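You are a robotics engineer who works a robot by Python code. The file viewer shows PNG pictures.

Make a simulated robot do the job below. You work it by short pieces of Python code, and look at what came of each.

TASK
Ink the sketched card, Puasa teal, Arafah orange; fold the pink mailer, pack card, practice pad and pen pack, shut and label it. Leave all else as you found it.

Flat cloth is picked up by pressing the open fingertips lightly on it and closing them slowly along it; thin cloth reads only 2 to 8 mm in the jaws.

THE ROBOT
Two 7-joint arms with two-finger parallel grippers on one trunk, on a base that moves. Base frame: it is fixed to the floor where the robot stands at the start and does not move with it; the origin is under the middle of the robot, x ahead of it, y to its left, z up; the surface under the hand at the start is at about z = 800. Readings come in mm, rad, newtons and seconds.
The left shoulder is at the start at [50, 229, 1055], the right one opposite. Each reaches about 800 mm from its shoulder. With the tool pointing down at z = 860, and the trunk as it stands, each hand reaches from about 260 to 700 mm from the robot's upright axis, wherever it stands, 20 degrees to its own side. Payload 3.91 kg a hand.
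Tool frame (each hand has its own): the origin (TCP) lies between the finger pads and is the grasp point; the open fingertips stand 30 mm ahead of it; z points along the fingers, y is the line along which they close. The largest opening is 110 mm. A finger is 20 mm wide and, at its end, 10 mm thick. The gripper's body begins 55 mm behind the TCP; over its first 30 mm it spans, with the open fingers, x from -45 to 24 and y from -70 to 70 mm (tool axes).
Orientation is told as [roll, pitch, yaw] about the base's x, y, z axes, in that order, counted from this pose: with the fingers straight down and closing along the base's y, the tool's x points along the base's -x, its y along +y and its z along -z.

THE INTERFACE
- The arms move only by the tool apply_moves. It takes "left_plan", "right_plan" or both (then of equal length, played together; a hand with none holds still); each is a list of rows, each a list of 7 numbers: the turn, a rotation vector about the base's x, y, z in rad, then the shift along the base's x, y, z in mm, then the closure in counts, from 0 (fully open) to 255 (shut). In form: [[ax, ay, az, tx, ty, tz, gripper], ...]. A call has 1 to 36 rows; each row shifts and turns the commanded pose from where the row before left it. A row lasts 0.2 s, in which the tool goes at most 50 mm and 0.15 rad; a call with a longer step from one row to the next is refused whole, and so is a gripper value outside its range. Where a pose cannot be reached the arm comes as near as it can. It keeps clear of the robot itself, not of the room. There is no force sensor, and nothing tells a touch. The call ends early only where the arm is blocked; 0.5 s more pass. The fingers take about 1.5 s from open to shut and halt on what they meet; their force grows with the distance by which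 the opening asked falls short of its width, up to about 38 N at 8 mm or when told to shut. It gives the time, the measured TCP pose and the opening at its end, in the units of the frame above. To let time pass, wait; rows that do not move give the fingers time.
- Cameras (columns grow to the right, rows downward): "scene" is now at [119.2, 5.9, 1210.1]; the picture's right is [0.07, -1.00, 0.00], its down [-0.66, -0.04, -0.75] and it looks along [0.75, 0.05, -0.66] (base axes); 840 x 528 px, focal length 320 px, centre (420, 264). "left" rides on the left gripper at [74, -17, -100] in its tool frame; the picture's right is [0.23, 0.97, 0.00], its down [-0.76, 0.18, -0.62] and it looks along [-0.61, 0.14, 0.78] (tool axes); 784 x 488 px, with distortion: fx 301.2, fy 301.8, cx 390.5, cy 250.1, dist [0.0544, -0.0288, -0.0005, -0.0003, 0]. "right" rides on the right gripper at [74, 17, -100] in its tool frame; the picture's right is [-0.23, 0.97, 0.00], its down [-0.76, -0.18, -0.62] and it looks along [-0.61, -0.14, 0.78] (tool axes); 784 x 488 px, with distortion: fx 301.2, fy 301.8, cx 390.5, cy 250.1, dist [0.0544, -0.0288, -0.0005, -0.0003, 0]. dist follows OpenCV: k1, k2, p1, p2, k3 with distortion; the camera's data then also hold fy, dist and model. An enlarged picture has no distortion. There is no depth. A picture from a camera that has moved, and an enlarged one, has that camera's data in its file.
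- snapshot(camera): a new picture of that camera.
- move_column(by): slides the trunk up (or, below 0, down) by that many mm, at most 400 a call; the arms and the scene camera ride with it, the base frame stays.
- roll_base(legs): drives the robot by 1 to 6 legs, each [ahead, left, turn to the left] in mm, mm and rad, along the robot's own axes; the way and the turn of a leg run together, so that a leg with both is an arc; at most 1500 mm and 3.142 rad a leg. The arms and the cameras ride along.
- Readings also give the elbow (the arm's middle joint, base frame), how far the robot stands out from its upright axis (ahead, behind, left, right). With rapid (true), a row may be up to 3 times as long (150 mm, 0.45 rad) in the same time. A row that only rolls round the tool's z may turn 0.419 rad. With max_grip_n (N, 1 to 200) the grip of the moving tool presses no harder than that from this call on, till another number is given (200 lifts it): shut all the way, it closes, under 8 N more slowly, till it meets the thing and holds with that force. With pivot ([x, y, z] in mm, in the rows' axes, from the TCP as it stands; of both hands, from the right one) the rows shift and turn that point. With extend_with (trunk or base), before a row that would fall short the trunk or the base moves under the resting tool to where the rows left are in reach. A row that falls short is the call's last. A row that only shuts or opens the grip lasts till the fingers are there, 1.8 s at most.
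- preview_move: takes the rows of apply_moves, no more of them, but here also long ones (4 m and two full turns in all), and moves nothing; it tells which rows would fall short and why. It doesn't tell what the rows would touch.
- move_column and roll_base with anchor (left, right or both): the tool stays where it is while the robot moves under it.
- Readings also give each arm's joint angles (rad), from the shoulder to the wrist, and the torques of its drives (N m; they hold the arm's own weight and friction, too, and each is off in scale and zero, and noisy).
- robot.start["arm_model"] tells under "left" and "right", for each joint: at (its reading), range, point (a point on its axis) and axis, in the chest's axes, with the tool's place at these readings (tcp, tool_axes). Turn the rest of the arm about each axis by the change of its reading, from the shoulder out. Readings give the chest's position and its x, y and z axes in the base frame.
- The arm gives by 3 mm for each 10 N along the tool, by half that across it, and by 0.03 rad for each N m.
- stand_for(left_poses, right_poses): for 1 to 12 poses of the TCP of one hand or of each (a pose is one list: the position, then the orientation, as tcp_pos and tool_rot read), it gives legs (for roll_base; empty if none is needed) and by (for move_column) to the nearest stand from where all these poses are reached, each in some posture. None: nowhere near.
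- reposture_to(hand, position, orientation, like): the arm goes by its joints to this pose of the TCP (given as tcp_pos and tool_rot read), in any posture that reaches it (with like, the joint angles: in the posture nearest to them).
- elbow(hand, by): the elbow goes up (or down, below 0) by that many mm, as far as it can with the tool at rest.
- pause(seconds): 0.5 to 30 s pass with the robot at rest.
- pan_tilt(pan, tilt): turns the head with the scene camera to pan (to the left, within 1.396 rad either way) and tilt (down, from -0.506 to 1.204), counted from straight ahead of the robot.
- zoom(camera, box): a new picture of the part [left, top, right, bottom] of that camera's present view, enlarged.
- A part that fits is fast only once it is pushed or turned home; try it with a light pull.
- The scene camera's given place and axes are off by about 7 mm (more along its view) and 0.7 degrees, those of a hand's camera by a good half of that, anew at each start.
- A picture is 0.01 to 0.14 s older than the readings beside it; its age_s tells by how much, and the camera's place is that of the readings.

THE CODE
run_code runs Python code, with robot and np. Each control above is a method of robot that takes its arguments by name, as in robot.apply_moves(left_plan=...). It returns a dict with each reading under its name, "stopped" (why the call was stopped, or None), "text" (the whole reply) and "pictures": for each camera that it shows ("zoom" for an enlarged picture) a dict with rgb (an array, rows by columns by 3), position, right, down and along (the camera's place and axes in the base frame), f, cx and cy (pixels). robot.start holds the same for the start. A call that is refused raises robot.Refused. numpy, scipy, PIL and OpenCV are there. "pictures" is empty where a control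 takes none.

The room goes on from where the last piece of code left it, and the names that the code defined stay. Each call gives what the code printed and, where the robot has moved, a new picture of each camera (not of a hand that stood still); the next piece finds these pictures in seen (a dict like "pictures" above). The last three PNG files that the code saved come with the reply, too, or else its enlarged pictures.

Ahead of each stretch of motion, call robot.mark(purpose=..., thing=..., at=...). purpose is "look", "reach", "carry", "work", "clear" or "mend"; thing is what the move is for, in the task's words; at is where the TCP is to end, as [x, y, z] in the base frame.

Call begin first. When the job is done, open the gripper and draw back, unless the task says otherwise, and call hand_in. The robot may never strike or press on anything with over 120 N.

Request:
begin()

```text
The code runs in /workdir/runs/start0.
clock: 0.0
left_tcp_pos: [444.2, 135.3, 954.3]
left_tool_rot: [0.0, 0.002, 0.001]
left_finger_gap: 110.0
left_joint angles: [1.395, 0.555, -1.058, 1.777, 1.501, -2.011, 1.168]
left_joint torques: [14.31, -0.04, 6.27, 0.84, 0.16, 0.13, 0.16]
left_elbow: [317.5, 378.2, 1014.7]
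right_tcp_pos: [491.5, -194.3, 1030.0]
right_tool_rot: [0.001, -0.001, 0.0]
right_finger_gap: 110.0
right_joint angles: [1.681, 0.63, -1.199, 1.51, -1.501, 2.011, -2.229]
right_joint torques: [15.45, 0.84, 2.44, 0.07, -0.06, 0.07, -0.03]
right_elbow: [308.5, -399.0, 1090.9]
trunk travel left (down, up): [-275.0, 228.0]
robot x, y, heading: [1.6, 0.6, 0.002]
stands out: [538.0, 295.0, 448.0, 468.0]
chest position: [-0.4, 0.7, 1055.6]
chest axes: [[1.0, 0.0, 0.0], [0.0, 1.0, 0.0], [0.0, 0.0, 1.0]]
head pan, tilt: [0.066, 0.723]
at 0 s; pictures: scene, right, left
```

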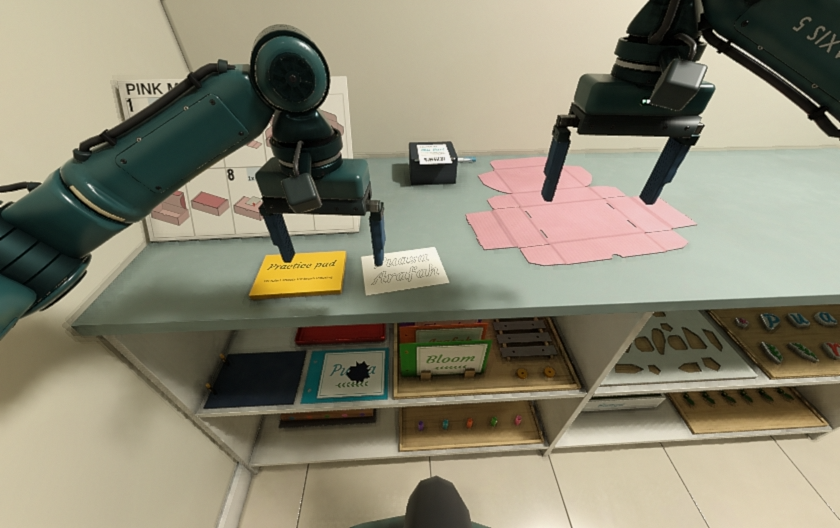

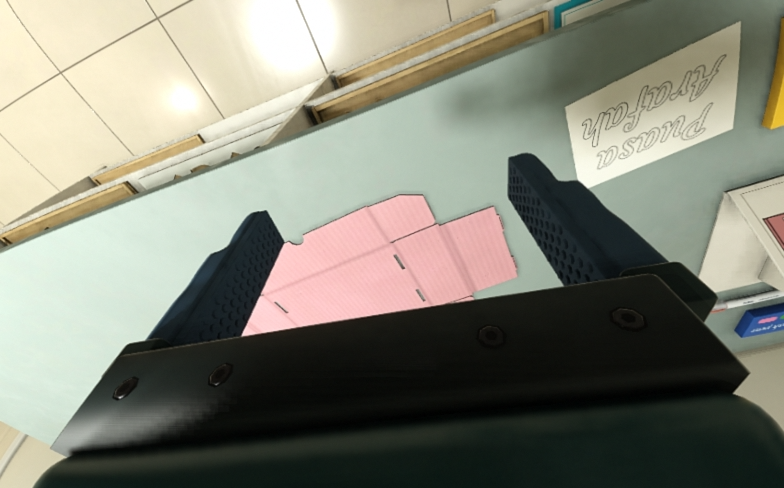

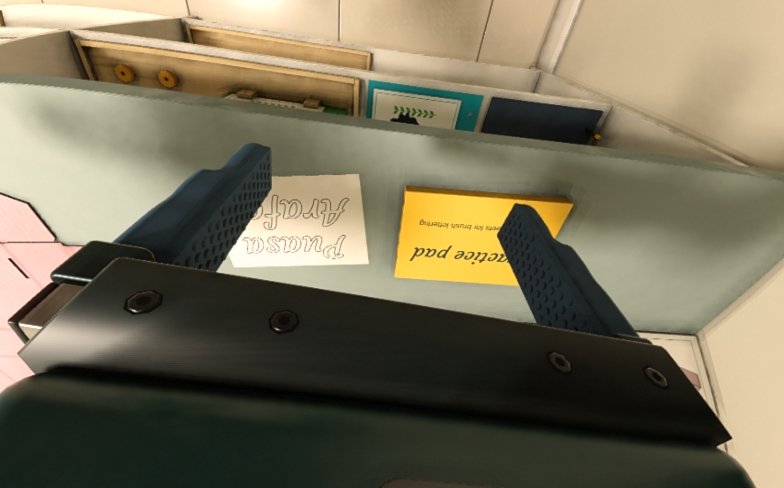

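```python
from PIL import Image
import cv2, os
print(os.getcwd())
print(robot.start.keys())
def save(p,name):
    Image.fromarray(p['rgb'] if isinstance(p,dict) else p).save(name)
r=robot.zoom(camera='scene',box=[100,60,400,260]); save(r['pictures']['zoom'],'a.png'); print(r['text'])
print({k:v for k,v in r['pictures']['zoom'].items() if k!='rgb'}, r['pictures']['zoom']['rgb'].shape)
r=robot.zoom(camera='scene',box=[380,120,520,210]); save(r['pictures']['zoom'],'b.png')
r=robot.zoom(camera='scene',box=[450,130,720,290]); save(r['pictures']['zoom'],'c.png')
print(robot.start['arm_model'])
```

```text
/workdir/runs/start0
dict_keys(['stopped', 'text', 'clock', 'left_tcp_pos', 'left_tool_rot', 'left_finger_gap', 'left_joint angles', 'left_joint torques', 'left_elbow', 'right_tcp_pos', 'right_tool_rot', 'right_finger_gap', 'right_joint angles', 'right_joint torques', 'right_elbow', 'trunk travel left (down, up)', 'robot x, y, heading', 'stands out', 'chest position', 'chest axes', 'head pan, tilt', 'pictures', 'arm_model'])
2.64 times; it has an f, cx and cy of its own
{'position': array([ 119.2,    5.9, 1210.1]), 'right': array([ 0.0662, -0.9978,  0.    ]), 'down': array([-0.6603, -0.0438, -0.7497]), 'along': array([ 0.7481,  0.0496, -0.6618]), 'f': 845.8, 'cx': 868.8, 'cy': 538.6, 'age_s': 0.031} (528, 840, 3)
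{'left': {'at': [1.39504, 0.55571, -1.05732, 1.77727, 1.50151, -2.0101, 1.16728], 'range': [[-1.15192, 2.96706], [-0.40143, 2.56563], [-2.56563, 2.56563], [0.03491, 2.51327], [-2.86234, 2.86234], [-2.00713, 2.00713], [-3.00197, 3.00197]], 'point': [[50.0, 164.6, 0.0], [50.0, 229.0, 0.0], [127.8, 278.1, -13.8], [320.1, 377.8, -38.0], [372.8, 305.1, 1.6], [445.3, 135.3, 88.3], [445.3, 135.3, 33.3]], 'axis': [[0.0, -1.0, 0.0], [0.1749, 0.0, 0.9846], [-0.8364, -0.5276, 0.1486], [0.1029, -0.4173, -0.9029], [-0.3554, 0.8324, -0.4252], [-0.9197, -0.3927, 0.0], [0.0001, -0.0001, 1.0]], 'slides': [False, False, False, False, False, False, False], 'tcp': [445.3, 135.3, -101.7], 'tool_axes': [[-1.0, -0.0001, 0.0001], [-0.0001, 1.0, 0.0001], [-0.0001, 0.0001, -1.0]]}, 'right': {'at': [1.68023, 0.63006, -1.19956, 1.50988, -1.50168, 2.00992, -2.22948], 'range': [[-1.15192, 2.96706], [-0.40143, 2.56563], [-2.56563, 2.56563], [0.03491, 2.51327], [-2.86234, 2.86234], [-2.00713, 2.00713], [-3.00197, 3.00197]], 'point': [[50.0, -164.6, 0.0], [50.0, -229.0, 0.0], [124.7, -283.8, 8.2], [309.1, -396.6, 35.8], [377.7, -340.6, 77.8], [490.7, -194.6, 164.6], [490.7, -194.6, 109.6]], 'axis': [[0.0, -1.0, 0.0], [0.1092, 0.0, -0.994], [0.8031, -0.5893, 0.0883], [-0.3143, -0.2931, 0.9029], [0.5541, 0.7157, 0.4252], [-0.7907, 0.6122, 0.0], [0.0, 0.0001, -1.0]], 'slides': [False, False, False, False, False, False, False], 'tcp': [490.7, -194.6, -25.4], 'tool_axes': [[-1.0, 0.0001, 0.0], [0.0001, 1.0, 0.0001], [0.0, 0.0001, -1.0]]}}
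at 0 s; pictures: a.png, b.png, c.png
```

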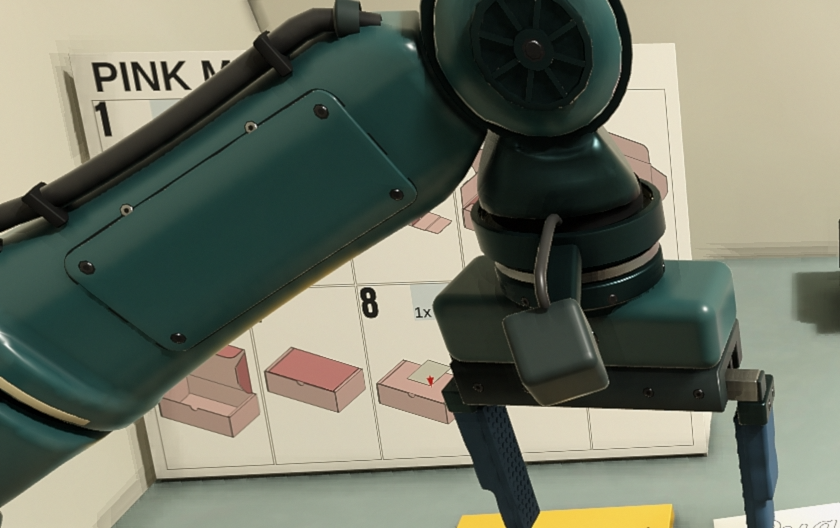

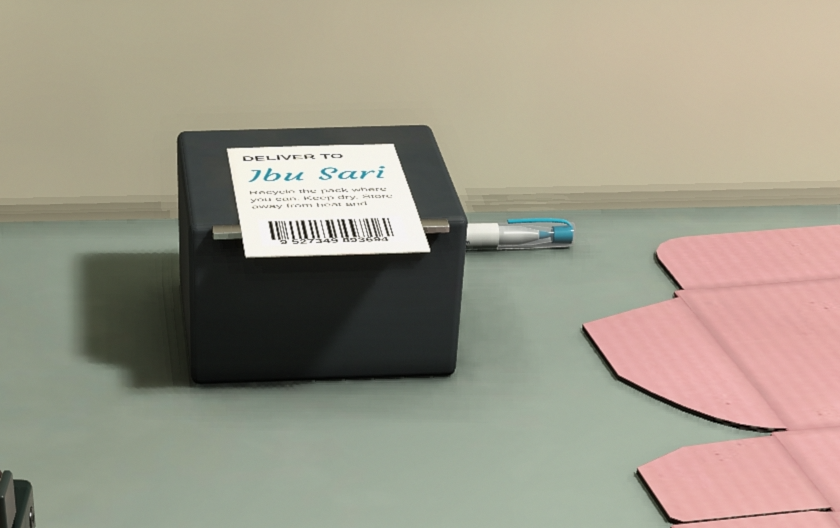

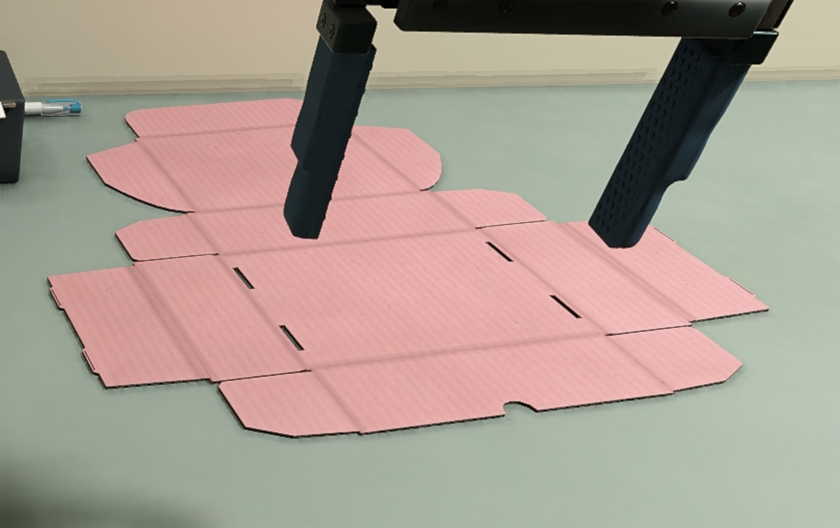

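```python
r=robot.zoom(camera='right',box=[580,160,784,380]); save(r['pictures']['zoom'],'a.png')
r=robot.zoom(camera='right',box=[550,10,770,200]); save(r['pictures']['zoom'],'b.png')
r=robot.zoom(camera='scene',box=[230,220,470,320]); save(r['pictures']['zoom'],'c.png')
```

```text
at 0 s; pictures: a.png, b.png, c.png
```

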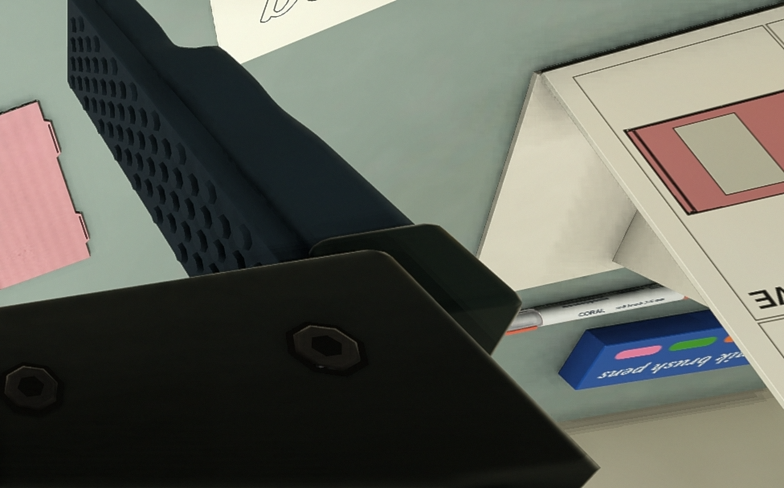

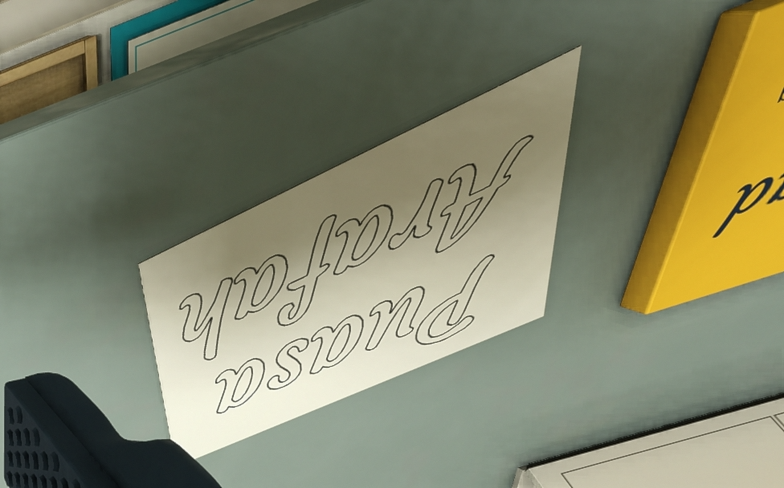

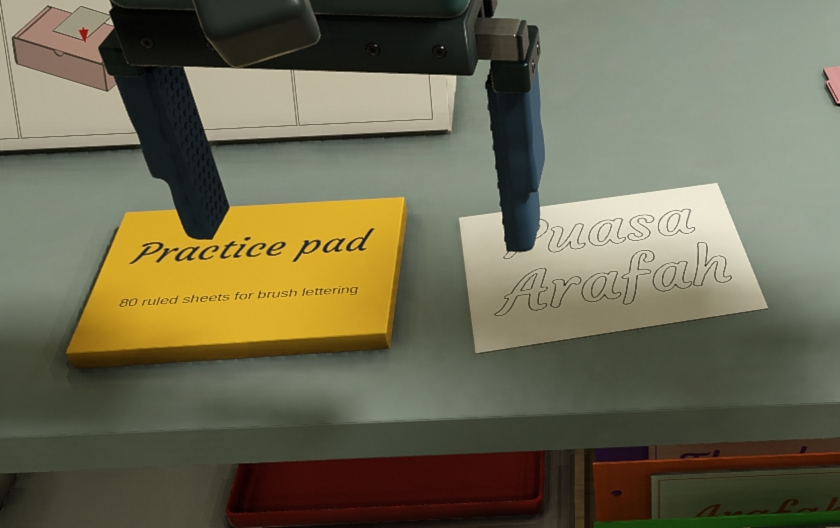

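```python
r=robot.zoom(camera='scene',box=[180,300,400,450]); save(r['pictures']['zoom'],'a.png')
r=robot.zoom(camera='scene',box=[380,300,620,460]); save(r['pictures']['zoom'],'b.png')
r=robot.zoom(camera='scene',box=[580,290,840,460]); save(r['pictures']['zoom'],'c.png')
```

```text
at 0 s; pictures: a.png, b.png, c.png
```

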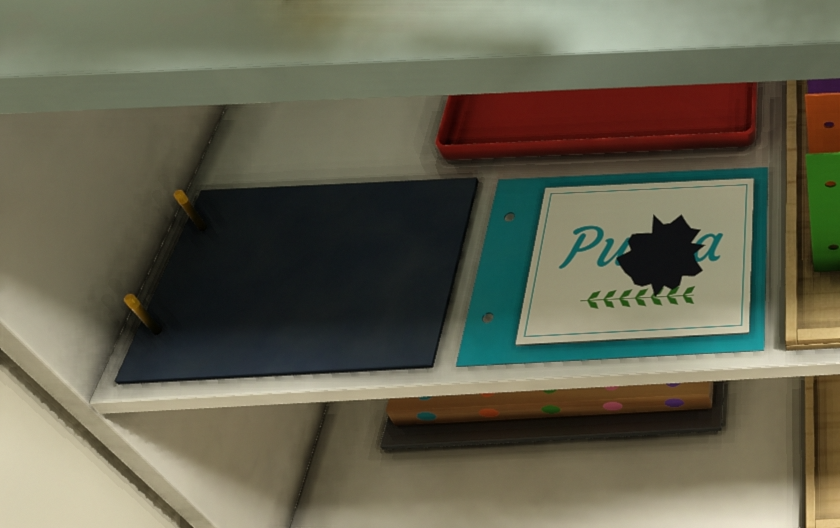

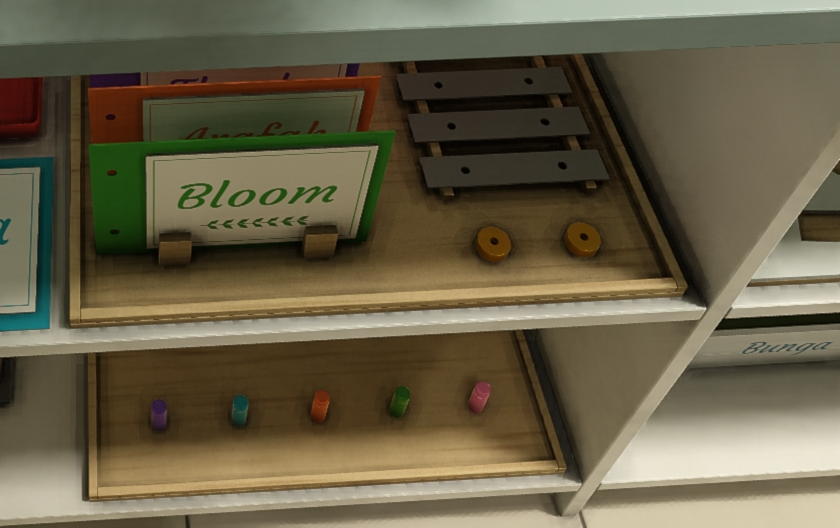

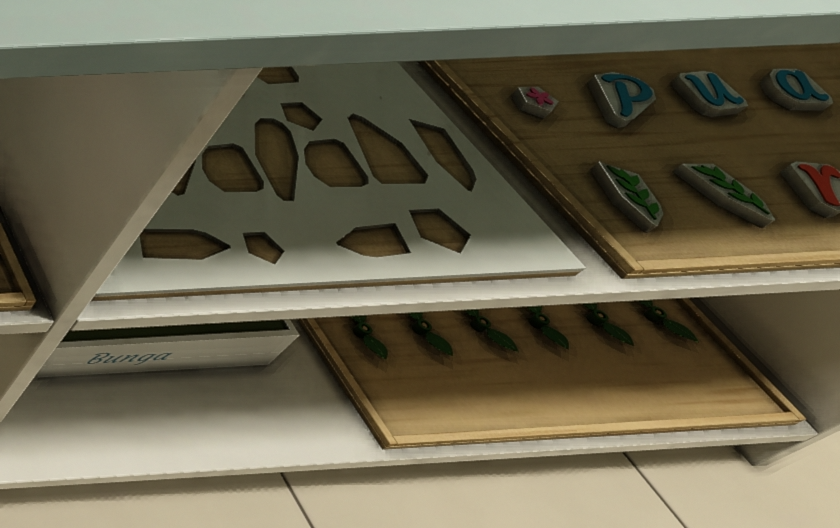

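```python
from scipy.spatial.transform import Rotation as Rot
np.set_printoptions(precision=1,suppress=True,linewidth=160)
def ray(p,u,v):
    if 'dist' in p and p['dist'] is not None and np.any(np.array(p['dist'])!=0):
        K=np.array([[p['f'],0,p['cx']],[0,p.get('fy',p['f']),p['cy']],[0,0,1.]])
        x,y=cv2.undistortPoints(np.array([[[u,v]]],float),K,np.array(p['dist'],float))[0,0]
    else:
        x=(u-p['cx'])/p['f']; y=(v-p['cy'])/p.get('fy',p['f'])
    d=np.array(p['along'])+x*np.array(p['right'])+y*np.array(p['down'])
    return np.array(p['position'],float), d/np.linalg.norm(d)
def onz(p,u,v,z=800.):
    o,d=ray(p,u,v); return o+d*(z-o[2])/d[2]
def proj(p,X):
    X=np.atleast_2d(np.array(X,float))-np.array(p['position'])
    c=np.stack([X@np.array(p['right']),X@np.array(p['down']),X@np.array(p['along'])],1)
    if 'dist' in p and p['dist'] is not None:
        K=np.array([[p['f'],0,p['cx']],[0,p.get('fy',p['f']),p['cy']],[0,0,1.]])
        uv=cv2.projectPoints(c,np.zeros(3),np.zeros(3),K,np.array(p['dist'],float))[0][:,0]
    else:
        uv=np.stack([p['cx']+p['f']*c[:,0]/c[:,2],p['cy']+p.get('fy',p['f'])*c[:,1]/c[:,2]],1)
    return uv
def tri(obs):
    A=np.zeros((3,3));b=np.zeros(3);rs=[]
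    for p,u,v in obs:
        o,d=ray(p,u,v);M=np.eye(3)-np.outer(d,d);A+=M;b+=M@o;rs.append((o,d))
    X=np.linalg.solve(A,b)
    return X,[round(float(np.linalg.norm(np.cross(X-o,d))),2) for o,d in rs]
S0=robot.start['pictures']
print({k:v for k,v in S0['left'].items() if k!='rgb'})
sc=S0['scene']
for n,uv in dict(card_fl=(361,257),card_fr=(435,247),card_nr=(449,283),card_nl=(366,295),pad_fl=(266,255),pad_fr=(346,251),pad_nr=(341,289),pad_nl=(249,295),edge1=(75,327),edge2=(840,297),poster_l=(150,242),poster_r=(360,233),wall=(600,152),disp_l=(411,184),disp_r=(456,183),pen=(475,160),
   b1=(466,215),b2=(484,250),b3=(697,226),b4=(544,265),b5=(567,264),b6=(667,252),b7=(492,165),b8=(545,158)).items():
    print(n,onz(sc,*uv))
# triangulate card corners
print(tri([(sc,366,295),(S0['left'],359,174),(S0['right'],741,22)]))
print(tri([(sc,361,257),(S0['left'],368,264),(S0['right'],733,129)]))
```

```text
{'position': array([ 371.7,  119.1, 1052.4]), 'right': array([-0.2,  1. , -0. ]), 'down': array([0.8, 0.2, 0.6]), 'along': array([ 0.6,  0.1, -0.8]), 'f': 301.2, 'cx': 390.5, 'cy': 250.1, 'fy': 301.8, 'dist': array([ 0.1, -0. , -0. , -0. ,  0. ]), 'model': 'radial', 'age_s': 0.042}
card_fl [596.  154.8 800. ]
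card_fr [637.6   9.3 800. ]
card_nr [534.3 -19.2 800. ]
card_nl [495.1 125.1 800. ]
pad_fl [589.5 345.4 800. ]
pad_fr [612.6 189.  800. ]
pad_nr [506.5 172.3 800. ]
pad_nl [481.6 328.6 800. ]
edge1 [396.4 571.2 800. ]
edge2 [ 544.8 -694.9  800. ]
poster_l [614.9 606.2 800. ]
poster_r [675.7 173.4 800. ]
wall [1161.7 -502.6  800. ]
disp_l [906.5  82.4 800. ]
disp_r [920.2 -38.8 800. ]
pen [1073.6  -99.4  800. ]
b1 [762.7 -59.3 800. ]
b2 [634.4 -90.5 800. ]
b3 [ 751.8 -572.4  800. ]
b4 [ 595.7 -202.   800. ]
b5 [ 601.6 -247.   800. ]
b6 [ 652.3 -458.7  800. ]
b7 [1041.1 -147.7  800. ]
b8 [1102.8 -316.4  800. ]
(array([493.3, 120.9, 800.7]), [3.9, 4.44, 2.79])
(array([596.1, 149.6, 799.9]), [5.1, 5.23, 2.62])
at 0 s; pictures: none, as the robot has not moved
```

```python
import time
np.set_printoptions(precision=3,suppress=True,linewidth=160)
print(S0['left']['dist'])
help(robot.mark)
print([m for m in dir(robot) if not m.startswith('_')])
robot.mark(purpose='look',thing='counter',at=[491.5,-194.3,1030.0])
r=robot.pan_tilt(pan=-0.7,tilt=0.72); print(r['text'])
```

```text
[ 0.054 -0.029 -0.001 -0.     0.   ]
Help on function call in module __main__:

call(**given)

['Refused', 'start']
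clock: 1.5
left_tcp_pos: [444.1, 135.3, 954.3]
left_tool_rot: [0.0, 0.002, 0.001]
left_finger_gap: 110.0
left_joint angles: [1.395, 0.555, -1.058, 1.777, 1.501, -2.011, 1.168]
left_joint torques: [14.57, -0.19, 6.12, 1.05, 0.13, 0.13, 0.11]
left_elbow: [317.5, 378.2, 1014.7]
right_tcp_pos: [491.5, -194.3, 1030.0]
right_tool_rot: [0.001, -0.001, 0.0]
right_finger_gap: 110.0
right_joint angles: [1.681, 0.63, -1.199, 1.51, -1.501, 2.011, -2.229]
right_joint torques: [15.44, 0.12, 2.81, -0.44, -0.02, -0.02, -0.06]
right_elbow: [308.5, -399.0, 1090.9]
trunk travel left (down, up): [-275.0, 228.0]
robot x, y, heading: [1.6, 0.6, 0.002]
stands out: [538.0, 295.0, 448.0, 468.0]
chest position: [-0.4, 0.7, 1055.6]
chest axes: [[1.0, 0.0, 0.0], [0.0, 1.0, 0.0], [0.0, 0.0, 1.0]]
head pan, tilt: [-0.698, 0.723]
at 2 s; pictures: scene
```

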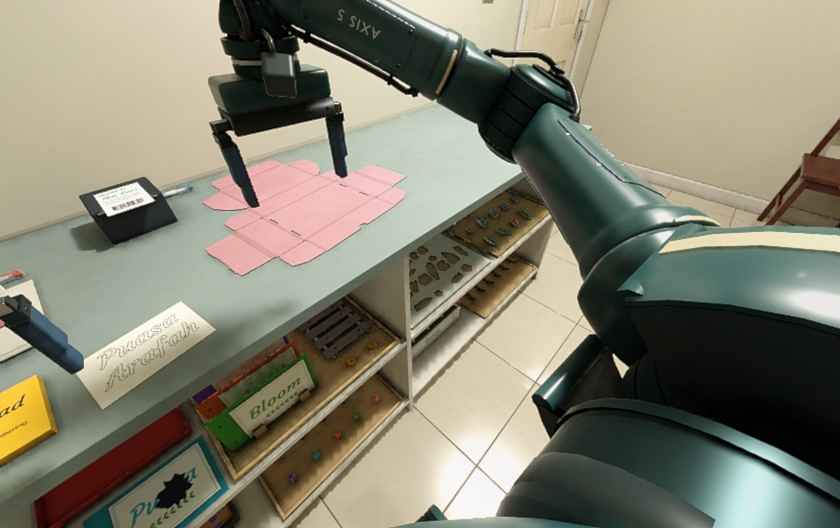

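```python
sc1=seen['scene']; print({k:v for k,v in sc1.items() if k!='rgb'})
r=robot.zoom(camera='scene',box=[0,240,140,330]); z1=r['pictures']['zoom']; save(z1,'a.png')
r=robot.zoom(camera='scene',box=[70,165,210,255]); z2=r['pictures']['zoom']; save(z2,'b.png')
r=robot.zoom(camera='scene',box=[190,140,420,285]); z3=r['pictures']['zoom']; save(z3,'c.png')
```

```text
{'position': array([  98.3,  -58.1, 1210.2]), 'right': array([-0.643, -0.766,  0.   ]), 'down': array([-0.506,  0.425, -0.75 ]), 'along': array([ 0.574, -0.483, -0.661]), 'f': 320.4, 'cx': 420.0, 'cy': 264.0, 'age_s': 0.034}
at 2 s; pictures: a.png, b.png, c.png
```

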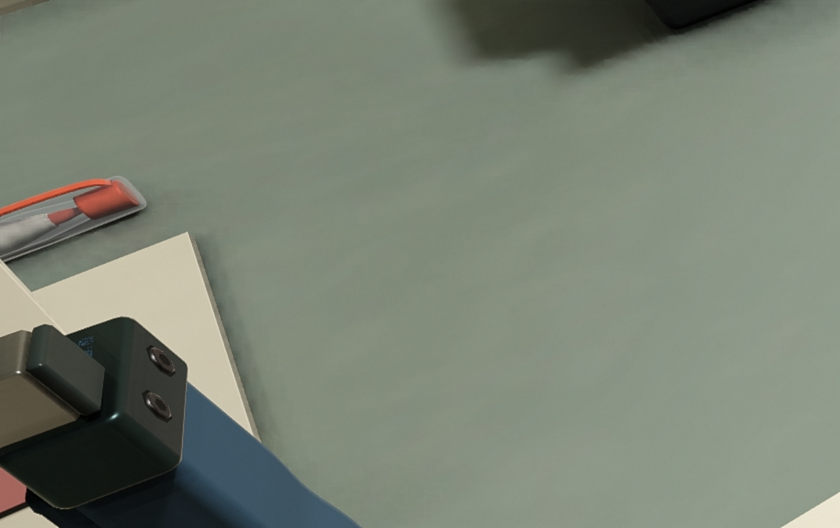

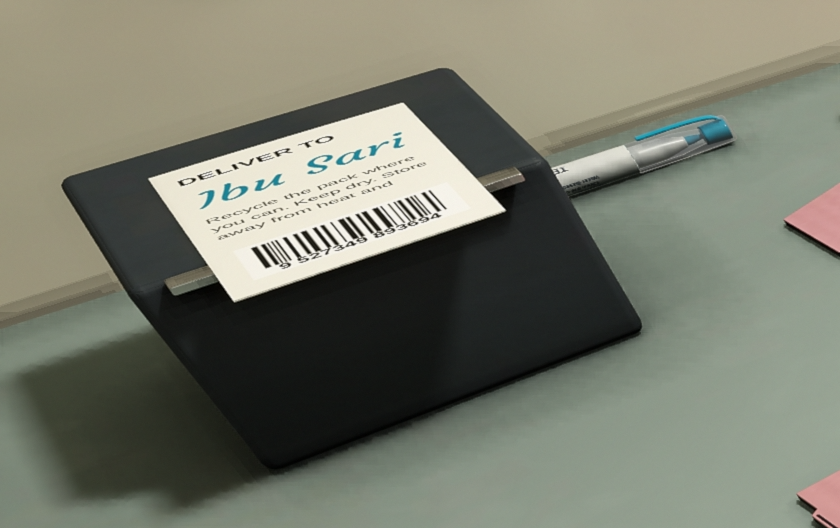

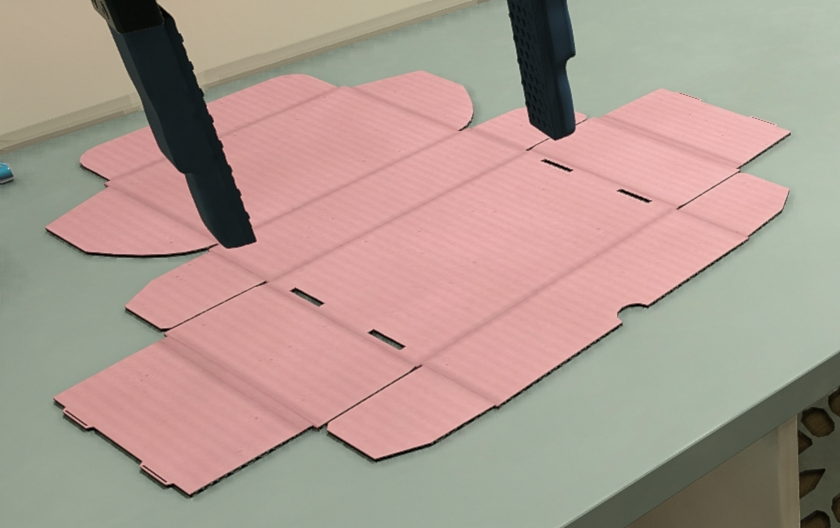

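```python
np.set_printoptions(precision=1,suppress=True,linewidth=160)
r=robot.zoom(camera='right',box=[660,160,784,380]); zr=r['pictures']['zoom']; save(zr,'a.png')
print('orange cap end',onz(z1,135,193,806),'plate corner',onz(z1,189,233,803))
print('teal cap end',onz(z2,730,129,806),'cap mouth',onz(z2,632,160,806),'disp',onz(z2,272,468),onz(z2,641,331))
pts=dict(nl_tab=(192,496),fl_tab=(54,402),nl_base=(420,366),fl_base=(267,281),nr_base=(680,207),fr_base=(530,149),r_out_n=(790,131),r_out_f=(662,88),front_l=(497,406),front_r=(749,237),lid_l=(105,184),lid_r=(340,86),tuck_l=(100,145),tuck_r=(300,73))
for k,v in pts.items(): print(k,onz(z3,*v,802))
# poster top
print(proj(sc,[[790,186,1080],[760,183,1080]]))
for n,uv in dict(tr=(345,76)).items():
    o,d=ray(sc,*uv)
    for x in (700,740,780,820,860): print(o+d*(x-o[0])/d[0])
```

```text
orange cap end [902.8 225.1 806. ] plate corner [873.1 213.1 803. ]
teal cap end [1066.8  -93.4  806. ] cap mouth [1063.1  -54.1  806. ] disp [908.9  89.2 800. ] [922.5 -28.9 800. ]
nl_tab [637.8 -82.9 802. ]
fl_tab [765.5 -48.8 802. ]
nl_base [ 665.6 -219.   802. ]
fl_base [ 811.5 -183.5  802. ]
nr_base [ 720.4 -436.8  802. ]
fr_base [ 864.5 -399.4  802. ]
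r_out_n [ 762.4 -567.   802. ]
r_out_f [ 890.6 -534.7  802. ]
front_l [ 603.8 -235.7  802. ]
front_r [ 657.6 -449.6  802. ]
lid_l [1012.1 -140.3  802. ]
lid_r [1063.9 -334.4  802. ]
tuck_l [1078.8 -154.4  802. ]
tuck_r [1110.2 -319.   802. ]
[[347.4  74.4]
 [345.1  78. ]]
[ 700.   166.1 1095. ]
[ 740.   177.1 1087.1]
[ 780.   188.1 1079.2]
[ 820.   199.2 1071.3]
[ 860.   210.2 1063.3]
at 2 s; pictures: a.png
```

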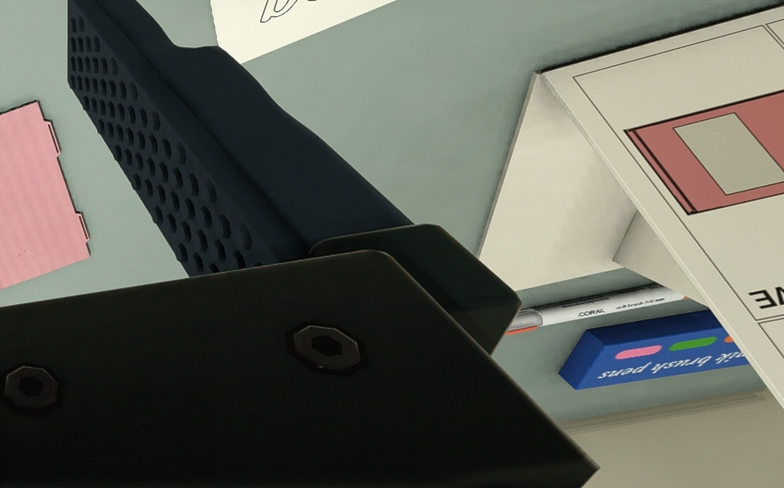

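```python
print('pack bottom near',onz(zr,587,331),'bottom far',onz(zr,560,372))
for z in (815,820,825): print(z,'top near',onz(zr,605,345,z),'top far',onz(zr,577,388,z), onz(zr,722,320,z))
print('pen cap mouth',onz(zr,541,318,806),'pen end',onz(zr,685,291,806))
print('plate corner',onz(zr,540,72),onz(zr,480,255),'strut',onz(zr,613,261,803),onz(zr,637,210,803))
print('wall',onz(zr,600,418),onz(zr,760,392))
th=np.arctan2(149,1266.)
def cf(X): 
    X=np.array(X,float); return np.array([X[0]*np.cos(th)+X[1]*np.sin(th),-X[0]*np.sin(th)+X[1]*np.cos(th),X[2]])
for X in [(902.8,225.1,806),(1066.8,-93.4,806),(675.7,173.4,800),(790,186,1078),(614.9,606.2,800)]: print(cf(X))
# shelf bottom front / floor
print(onz(sc,547,455,0),onz(sc,252,470,0), cf(onz(sc,547,455,0)))
print(onz(sc,437,477,300),onz(sc,437,477,200),onz(sc,437,477,400))
```

```text
pack bottom near [931.5 303.1 800. ] bottom far [983.1 305.9 800. ]
815 top near [928.9 301.6 815. ] top far [983.3 306.1 815. ] [916.5 368.4 815. ]
820 top near [920.8 294.  820. ] top far [974.3 298.4 820. ] [908.6 359.8 820. ]
825 top near [912.7 286.4 825. ] top far [965.4 290.8 825. ] [900.7 351.2 825. ]
pen cap mouth [898.4 255.1 806. ] pen end [889.5 340.6 806. ]
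plate corner [679.7 174.2 800. ] [826.  194.9 800. ] strut [849.  281.3 803. ] [801.2 273.6 803. ]
wall [1062.9  368.2  800. ] [1050.6  478.2  800. ]
[922.9 118.  806. ]
[1048.6 -217.5  806. ]
[691.3  93.2 800. ]
[ 806.3   92.4 1078. ]
[681.5 530.2 800. ]
[ 534.7 -400.1    0. ] [424.8 582.1   0. ] [ 484.3 -459.9    0. ]
[364.5 -19.6 300. ] [391.4 -22.4 200. ] [337.5 -16.8 400. ]
at 2 s; pictures: none, as the robot has not moved
```

```python
robot.mark(purpose='look',thing='floor in front of the counter',at=[491.5,-194.3,1030.0])
r=robot.pan_tilt(pan=0.0,tilt=1.2); sc2=r['pictures']['scene']
print({k:v for k,v in sc2.items() if k!='rgb'})
```

```text
Traceback (most recent call last):
  File "code9", line 3, in <module>
    r=robot.pan_tilt(pan=0.0,tilt=1.2); sc2=r['pictures']['scene']
                                            ~~~~~~~~~~~~~^^^^^^^^^
KeyError: 'scene'
at 3 s; pictures: scene
```

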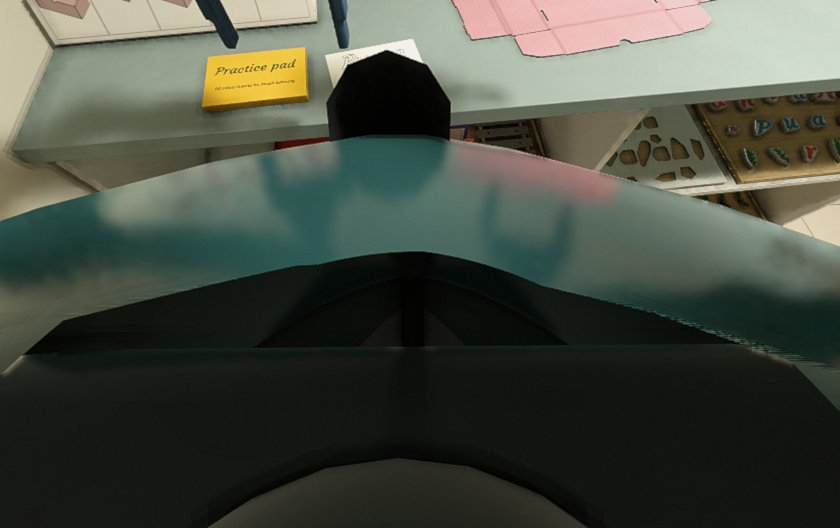

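```python
AM=robot.start['arm_model']
R0=np.diag([-1.,1,-1])
def rpy2R(rpy): return Rot.from_euler('xyz',rpy).as_matrix()@R0
def R2rpy(R): return Rot.from_matrix(R@R0.T).as_euler('xyz')
def fk(h,q):
    m=AM[h]; R=np.eye(3); t=np.zeros(3); pts=[];axs=[]
    for i in range(7):
        p=np.array(m['point'][i]);a=np.array(m['axis'][i]);a=a/np.linalg.norm(a)
        pts.append(R@p+t);axs.append(R@a)
        Ri=Rot.from_rotvec(a*(q[i]-m['at'][i])).as_matrix()
        t=t+R@(p-Ri@p); R=R@Ri
    return R@np.array(m['tcp'])+t, R@np.array(m['tool_axes']).T, np.array(pts),np.array(axs)
for h in ('left','right'):
    p,R,pts,ax=fk(h,robot.start[h+'_joint angles']); print(p+robot.start['chest position'],R2rpy(R))
q=np.array(AM['left']['at']); 
for q4 in (0.035,0.2,0.4,0.8):
    q[3]=q4; p,R,pts,ax=fk('left',q); print(q4,np.linalg.norm(pts[5]-pts[1]))
for P in ([1063,-70,830],[900,240,830],[950,330,840]):
  for h in ('left_poses','right_poses'):
    try:
        r=robot.stand_for(**{h:[P+[0,0,th]]}); print(P,h,r['text'])
    except robot.Refused as e: print(e)
```

```text
[444.8 135.9 953.7] [0. 0. 0.]
[ 490.1 -193.9 1030.7] [ 0.  0. -0.]
0.035 610.7280998194066
0.2 611.0625581173784
0.4 605.8986103679648
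0.8 577.526103859382
[1063, -70, 830] left_poses legs: None
by: None
[1063, -70, 830] right_poses legs: None
by: None
[900, 240, 830] left_poses legs: [[150.0, 150.0, 0.0], [0.0, 0.0, -1.047]]
by: 0.0
[900, 240, 830] right_poses legs: [[150.0, 150.0, 0.0], [0.0, 0.0, 1.571]]
by: 0.0
[950, 330, 840] left_poses legs: None
by: None
[950, 330, 840] right_poses legs: None
by: None
at 3 s; pictures: scene
```

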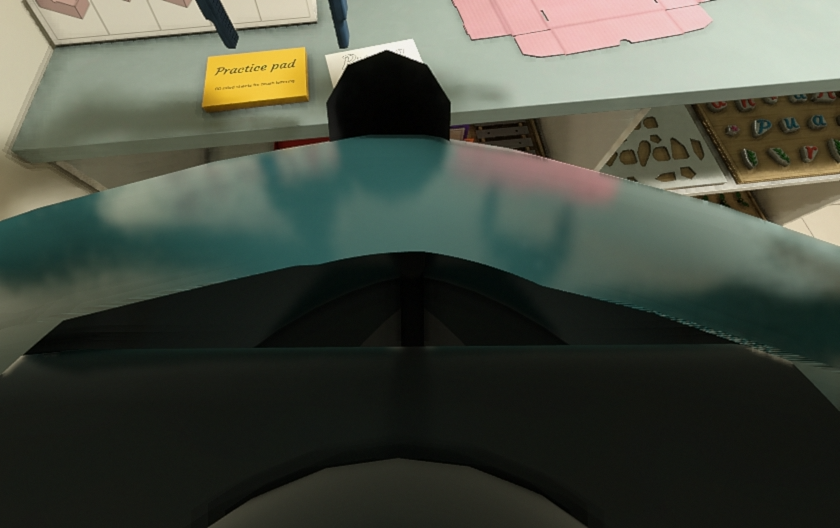

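```python
U=np.array([np.cos(th),np.sin(th),0]);V=np.array([-np.sin(th),np.cos(th),0]);Z=np.array([0,0,1.])
def bf(u,v,z): return U*u+V*v+Z*z
def Rzy(zd,yd):
    z=np.array(zd,float);z/=np.linalg.norm(z);y=np.array(yd,float);y=y-z*(y@z);y/=np.linalg.norm(y)
    return np.stack([np.cross(y,z),y,z],1)
def sf(h,poses):
    try:
        r=robot.stand_for(**{h+'_poses':[list(map(float,p))+list(map(float,R2rpy(R))) for p,R in poses]})
    except robot.Refused as e: return str(e)
    if r['legs'] is None: return None
    x,y,hd=0,0,0
    for a,l,t in r['legs']:
        x+=a*np.cos(hd)-l*np.sin(hd);y+=a*np.sin(hd)+l*np.cos(hd);hd+=t
    return cf([x,y,0])[:2],round(np.degrees(hd-th)),r['by']
for u in (850,900,930,960,990,1020,1045):
  for tl in (0,15,30,45):
    t=np.radians(tl)
    R=Rzy(U*np.sin(t)-Z*np.cos(t),V)
    print(u,tl,sf('right',[(bf(u,-200,830),R)]),sf('left',[(bf(u,-200,830),R)]))
```

```text
850 0 (array([149. , -17.5]), 53, 0.0) (array([ 131.4, -166.5]), -67, 0.0)
850 15 (array([149. , -17.5]), 53, 0.0) (array([149. , -17.5]), -67, 0.0)
850 30 (array([149. , -17.5]), 23, 0.0) (array([ 131.4, -166.5]), -37, 0.0)
850 45 (array([157.7,  57. ]), 8, 0.0) (array([140.2, -92. ]), -37, 0.0)
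900 0 (array([149. , -17.5]), 53, 0.0) (array([ 131.4, -166.5]), -67, 0.0)
900 15 (array([149. , -17.5]), 53, 0.0) (array([ 131.4, -166.5]), -67, 0.0)
900 30 (array([149. , -17.5]), 53, 0.0) (array([149. , -17.5]), -67, 0.0)
900 45 (array([149. , -17.5]), 23, 0.0) (array([ 122.7, -241. ]), -37, 0.0)
930 0 (array([149. , -17.5]), 53, 0.0) (array([ 131.4, -166.5]), -67, 0.0)
930 15 (array([149. , -17.5]), 53, 0.0) (array([ 131.4, -166.5]), -67, 0.0)
930 30 (array([149. , -17.5]), 53, 0.0) (array([140.2, -92. ]), -67, 0.0)
930 45 (array([149. , -17.5]), 53, 0.0) (array([149. , -17.5]), -67, 0.0)
960 0 None None
960 15 (array([149. , -17.5]), 53, 0.0) (array([ 131.4, -166.5]), -67, 0.0)
960 30 (array([149. , -17.5]), 53, 0.0) (array([ 131.4, -166.5]), -67, 0.0)
960 45 (array([149. , -17.5]), 53, 0.0) (array([140.2, -92. ]), -67, 0.0)
990 0 None None
990 15 (array([ 131.4, -166.5]), 83, 0.0) None
990 30 (array([149. , -17.5]), 53, 0.0) (array([ 131.4, -166.5]), -67, 0.0)
990 45 (array([149. , -17.5]), 53, -100.0) (array([ 131.4, -166.5]), -67, -100.0)
1020 0 None None
1020 15 None None
1020 30 (array([149. , -17.5]), 53, 0.0) (array([ 131.4, -166.5]), -67, 0.0)
1020 45 (array([149. , -17.5]), 53, -100.0) (array([ 131.4, -166.5]), -67, -100.0)
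1045 0 None None
1045 15 None None
1045 30 None None
1045 45 (array([149. , -17.5]), 53, -100.0) (array([ 131.4, -166.5]), -67, -100.0)
at 3 s; pictures: scene
```

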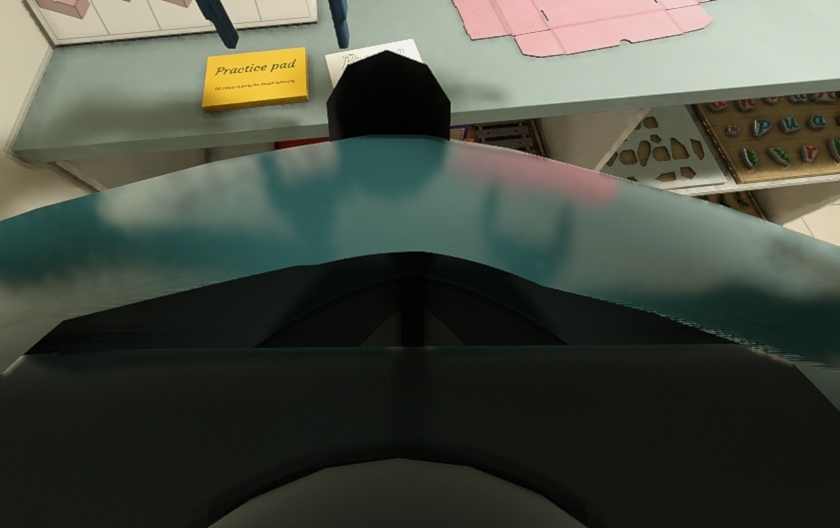

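```python
res=set()
t0=time.time()
for v in (-800,-700,-600,-500,-400,0,100,200,300):
  for u in (950,965,980):
    R=Rzy(-Z,V)
    a=sf('right',[(bf(u,v,830),R)]); b=sf('left',[(bf(u,v,830),R)])
    print(v,u,a,b)
print(time.time()-t0)
```

```text
-800 950 None None
-800 965 None None
-800 980 None None
-700 950 (array([ 162.1, -547.7]), 53, 0.0) (array([ 153.3, -622.2]), -67, 0.0)
-700 965 None None
-700 980 None None
-600 950 (array([ 170.9, -473.2]), 53, 0.0) (array([ 162.1, -547.7]), -67, 0.0)
-600 965 (array([ 162.1, -547.7]), 83, 0.0) (array([ 170.9, -473.2]), -97, 0.0)
-600 980 None None
-500 950 (array([ 170.9, -473.2]), 83, 0.0) (array([ 170.9, -473.2]), -67, 0.0)
-500 965 (array([ 170.9, -473.2]), 83, 0.0) (array([ 170.9, -473.2]), -67, 0.0)
-500 980 (array([ 170.9, -473.2]), 83, 0.0) None
-400 950 (array([ 170.9, -473.2]), 83, 0.0) (array([ 170.9, -473.2]), -67, 0.0)
-400 965 (array([ 170.9, -473.2]), 83, 0.0) (array([ 170.9, -473.2]), -67, 0.0)
-400 980 (array([ 170.9, -473.2]), 83, 0.0) None
0 950 (array([166.5, 131.4]), 53, 0.0) (array([149. , -17.5]), -67, 0.0)
0 965 (array([157.7,  57. ]), 83, 0.0) (array([166.5, 131.4]), -97, 0.0)
0 980 None None
100 950 (array([166.5, 131.4]), 53, 0.0) (array([157.7,  57. ]), -67, 0.0)
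100 965 (array([166.5, 131.4]), 83, 0.0) (array([157.7,  57. ]), -67, 0.0)
100 980 None None
200 950 (array([166.5, 131.4]), 83, 0.0) (array([166.5, 131.4]), -67, 0.0)
200 965 (array([166.5, 131.4]), 83, 0.0) (array([166.5, 131.4]), -67, 0.0)
200 980 None None
300 950 (array([166.5, 131.4]), 83, 0.0) (array([166.5, 131.4]), -67, 0.0)
300 965 None None
300 980 None None
27.40066123008728
at 3 s; pictures: scene
```

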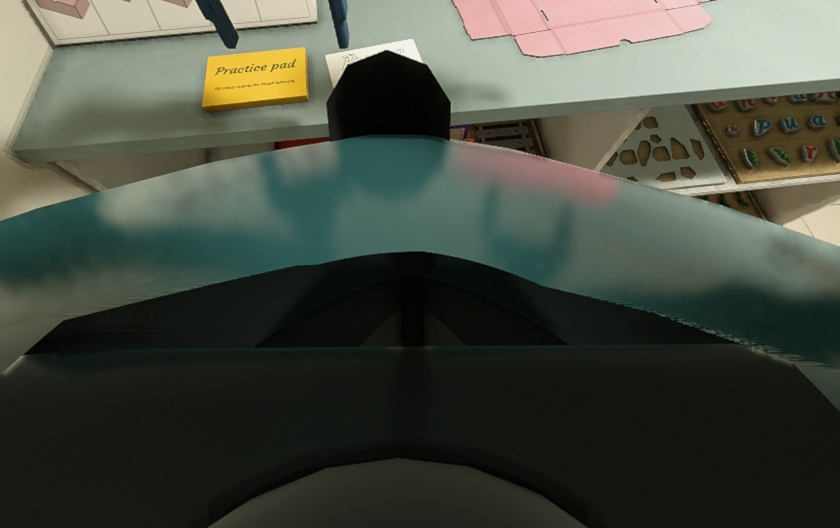

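```python
from scipy.optimize import least_squares
LAST=dict(robot.start)
def upd(r):
    for k,v in r.items():
        if k not in('pictures','text'): LAST[k]=v
    return r
def pose(h): return np.array(LAST[h+'_tcp_pos'],float), rpy2R(LAST[h+'_tool_rot'])
def chest(stand=None,zc=None):
    if stand is None:
        return np.array(LAST['chest position'],float), Rot.from_euler('z',LAST['robot x, y, heading'][2]).as_matrix()
    u,v,H=stand
    return bf(u,v,zc or 1055.6), Rot.from_euler('z',np.radians(H)+th).as_matrix()
def ik(h,p,R,q0=None,ch=None,w=0.02,margin=0.03):
    c,C=ch or chest()
    pl=C.T@(np.array(p)-c); Rl=C.T@R
    lo,hi=np.array(AM[h]['range']).T; lo=lo+margin;hi=hi-margin
    q0=np.clip(np.array(LAST[h+'_joint angles'] if q0 is None else q0,float),lo+1e-4,hi-1e-4)
    def f(q):
        a,B,_,_=fk(h,q)
        return np.r_[a-pl,200*Rot.from_matrix(B@Rl.T).as_rotvec(),w*10*(q-q0)]
    s=least_squares(f,q0,bounds=(lo,hi),max_nfev=60)
    e=f(s.x); pts=fk(h,s.x)[2]@C.T+c
    return s.x,np.linalg.norm(e[:3]),np.linalg.norm(e[3:6])/200,pts
def ikall(h,p,R,ch=None,n=12,seed=0):
    rng=np.random.default_rng(seed); lo,hi=np.array(AM[h]['range']).T; out=[]
    for i in range(n):
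        q0=np.array(LAST[h+'_joint angles']) if i==0 else lo+(hi-lo)*rng.uniform(.15,.85,7)
        q,e,er,pts=ik(h,p,R,q0,ch)
        if e<1 and er<0.01: out.append((q,pts))
    return out
def cR(zd,yd):
    f=lambda a:bf(*a)
    return Rzy(f(zd),f(yd))
d2r=np.radians
def Rx(a): return Rot.from_euler('x',d2r(a)).as_matrix()
def Ry(a): return Rot.from_euler('y',d2r(a)).as_matrix()
def Rz(a): return Rot.from_euler('z',d2r(a)).as_matrix()
np.set_printoptions(precision=2,suppress=True,linewidth=160)
ch=chest((170,-120,70),1020)
for tl in (12,16):
  for sgn in (1,-1):
    t=d2r(tl); R=cR((np.sin(t),0,-np.cos(t)),(sgn*np.cos(t),0,sgn*np.sin(t)))
    tip=bf(1045,-198,806.5); p=tip-24*R[:,2]
    print(tl,sgn,'tool x',cf(R[:,0]))
    for q,pts in ikall('right',p,R,ch,8): print('  ',q,cf(pts[3]),cf(pts[5]))
```

```text
12 1 tool x [-0.  1.  0.]
   [ 1.42  1.55 -1.44  0.51 -1.6   1.35 -1.38] [ 701.98 -233.13 1018.82] [1000.52 -198.   1015.83]
   [ 0.68  1.54 -0.61  0.51  1.47 -1.38  1.76] [ 701.95 -233.04 1014.12] [1000.52 -198.01 1015.82]
   [ 0.65  1.26  0.58  0.51 -2.83  1.6  -1.57] [ 704.77 -192.25  962.26] [1000.52 -198.   1015.83]
   [ 1.58  1.05  1.61  0.51 -1.55 -1.35  1.22] [ 711.04 -117.05 1020.88] [1000.51 -198.   1015.82]
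   [-0.45  1.63  0.22  0.51 -1.39  1.3  -1.39] [ 702.19 -231.58 1031.31] [1000.52 -198.   1015.83]
   [ 1.55  1.05  1.58  0.51 -1.49 -1.37  1.22] [ 711.02 -116.98 1017.18] [1000.51 -198.   1015.83]
   [ 1.81  1.06  1.86  0.51  1.15  1.24 -1.89] [ 710.66 -124.25 1046.06] [1000.52 -198.   1015.83]
   [ 0.54  1.53 -0.44  0.51 -1.71  1.38 -1.39] [ 701.95 -232.85 1011.99] [1000.52 -198.02 1015.82]
12 -1 tool x [ 0. -1.  0.]
   [-0.95  1.99 -0.87  0.52 -2.81 -1.11 -1.74] [ 708.15 -158.64 1073.83] [1000.48 -198.   1015.82]
   [ 1.88  1.08  1.93  0.52 -2.13 -1.21 -1.88] [ 710.37 -128.37 1052.62] [1000.49 -198.   1015.82]
   [ 1.4   1.05  1.41  0.52 -1.19 -1.45 -1.9 ] [ 710.66 -119.84  999.55] [1000.49 -198.   1015.82]
   [-0.42  1.64  0.15  0.51 -1.35  1.29  1.75] [ 702.23 -231.07 1033.54] [1000.5  -198.   1015.82]
   [ 0.39  1.41  0.2   0.51 -2.2   1.51  1.71] [ 702.55 -222.62  984.39] [1000.5  -198.   1015.82]
   [ 0.79  1.19  0.76  0.52  0.   -1.62 -1.65] [ 706.14 -174.18  959.53] [1000.49 -198.   1015.81]
   [-1.01  2.   -0.94  0.51 -2.68 -1.12 -1.77] [ 708.66 -151.92 1071.38] [1000.48 -198.   1015.82]
16 1 tool x [0. 1. 0.]
   [ 1.47  1.65 -1.53  0.71 -1.6   1.27 -1.28] [ 692.49 -262.19 1021.36] [ 986.03 -198.   1012.21]
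   [ 0.87  1.67 -1.08  0.71  1.69 -1.21  1.86] [ 692.81 -260.32 1034.98] [ 986.02 -198.   1012.21]
   [ 0.42  1.19  0.81  0.71 -2.83  1.62 -1.54] [ 696.21 -200.83  932.44] [ 986.03 -198.   1012.21]
   [ 1.84  0.97  1.82  0.71 -1.91 -1.14  1.13] [ 706.08  -98.05 1057.1 ] [ 986.02 -198.   1012.21]
   [-0.67  1.45  0.89  0.71 -1.87  1.37 -1.29] [ 692.32 -260.01  996.04] [ 986.03 -197.99 1012.21]
   [ 1.64  0.95  1.66  0.71 -1.58 -1.25  1.11] [ 706.45  -88.76 1028.84] [ 986.02 -198.   1012.21]
   [ 1.86  0.98  1.83  0.71  1.19  1.12 -2.01] [ 705.99  -99.74 1060.13] [ 986.03 -197.99 1012.22]
   [-0.04  1.34  0.68  0.71 -2.27  1.51 -1.37] [ 693.2  -243.25  961.48] [ 986.03 -198.   1012.21]
16 -1 tool x [ 0. -1. -0.]
   [-0.8   2.05 -0.96  0.71 -2.83 -0.93 -1.77] [ 702.12 -154.83 1101.21] [ 985.99 -198.   1012.2 ]
   [ 2.    1.    1.93  0.71 -2.18 -1.05 -1.96] [ 705.23 -111.69 1076.19] [ 985.99 -198.   1012.2 ]
   [ 1.45  0.95  1.51  0.71 -1.28 -1.37 -2.02] [ 706.03  -89.08 1000.78] [ 985.99 -198.   1012.2 ]
   [-0.61  1.45  0.86  0.71 -1.89  1.38  1.85] [ 692.32 -259.5   993.79] [ 986.   -198.   1012.21]
   [ 0.2   1.27  0.72  0.71 -2.54  1.57  1.7 ] [ 694.4  -225.24  944.42] [ 986.01 -197.99 1012.21]
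   [ 0.64  1.11  0.93  0.71 -0.02 -1.64 -1.66] [ 698.48 -171.45  928.51] [ 986.  -198.  1012.2]
   [-0.88  2.07 -1.02  0.71 -2.68 -0.95 -1.82] [ 702.94 -143.96 1097.83] [ 985.99 -198.   1012.2 ]
at 3 s; pictures: none, as the robot has not moved
```

```python
def leg_to(u,v,H):
    x,y,hd=LAST['robot x, y, heading']; T=bf(u,v,0)
    d=Rot.from_euler('z',-hd).apply(T-np.array([x,y,0]))[:2]; t=d2r(H)+th-hd
    if abs(t)<1e-4: return [float(d[0]),float(d[1]),0.0]
    c=1/np.tan(t/2); a=(t/2)*np.array([[c,1],[-1,c]])@d
    return [float(a[0]),float(a[1]),float(t)]
def status():
    x,y,hd=LAST['robot x, y, heading']
    print('t',LAST['clock'],'stop',LAST.get('stopped'),'stand',cf([x,y,0])[:2],round(np.degrees(hd-th),1),'chest z',LAST['chest position'][2])
    for h in ('left','right'):
        p,R=pose(h); print(h,'uvz',cf(p),'z',cf(R[:,2]),'y',cf(R[:,1]),'gap',LAST[h+'_finger_gap'],'q',np.array(LAST[h+'_joint angles']),'elb',cf(LAST[h+'_elbow']))
leg=leg_to(168,-120,70); print(leg)
robot.mark(purpose='reach',thing='teal pen',at=[float(a) for a in bf(1040,-198,830)])
r=upd(robot.roll_base(legs=[leg])); print(r['text'])
r=upd(robot.pan_tilt(pan=-0.85,tilt=0.6)); status()
```

```text
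[84.39560877940629, -204.76573043030206, 1.33688505047707]
clock: 6.7
left_tcp_pos: [155.0, 363.1, 953.2]
left_tool_rot: [-0.001, 0.001, 1.336]
left_finger_gap: 110.0
left_joint angles: [1.395, 0.557, -1.058, 1.777, 1.501, -2.011, 1.168]
left_joint torques: [14.77, -0.68, 6.04, 1.08, 0.11, 0.06, 0.16]
left_elbow: [-110.8, 296.2, 1015.5]
right_tcp_pos: [485.2, 329.7, 1029.3]
right_tool_rot: [0.001, 0.001, 1.338]
right_finger_gap: 110.0
right_joint angles: [1.681, 0.63, -1.199, 1.51, -1.501, 2.011, -2.229]
right_joint torques: [15.04, 0.66, 2.27, 0.18, -0.04, -0.09, -0.03]
right_elbow: [639.0, 108.4, 1091.8]
trunk travel left (down, up): [-275.0, 228.0]
robot x, y, heading: [181.1, -103.1, 1.339]
stands out: [538.0, 295.0, 448.0, 469.0]
chest position: [183.3, -100.5, 1054.6]
chest axes: [[0.2317, 0.9728, 0.0001], [-0.9728, 0.2317, 0.0003], [0.0002, -0.0002, 1.0]]
head pan, tilt: [-0.002, 1.201]
t 8.2 stop None stand [ 167.81 -123.56] 70.0 chest z 1054.6
left uvz [196.29 342.6  953.1 ] z [ 0. -0. -1.] y [-0.94  0.34 -0.  ] gap 110.0 q [ 1.4   0.56 -1.06  1.78  1.5  -2.01  1.17] elb [ -75.42  307.12 1015.5 ]
right uvz [ 520.24  270.95 1029.3 ] z [-0. -0. -1.] y [-0.94  0.34  0.  ] gap 110.0 q [ 1.68  0.63 -1.2   1.51 -1.5   2.01 -2.23] elb [ 647.29   32.97 1091.8 ]
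at 8 s; pictures: scene, right, left
```

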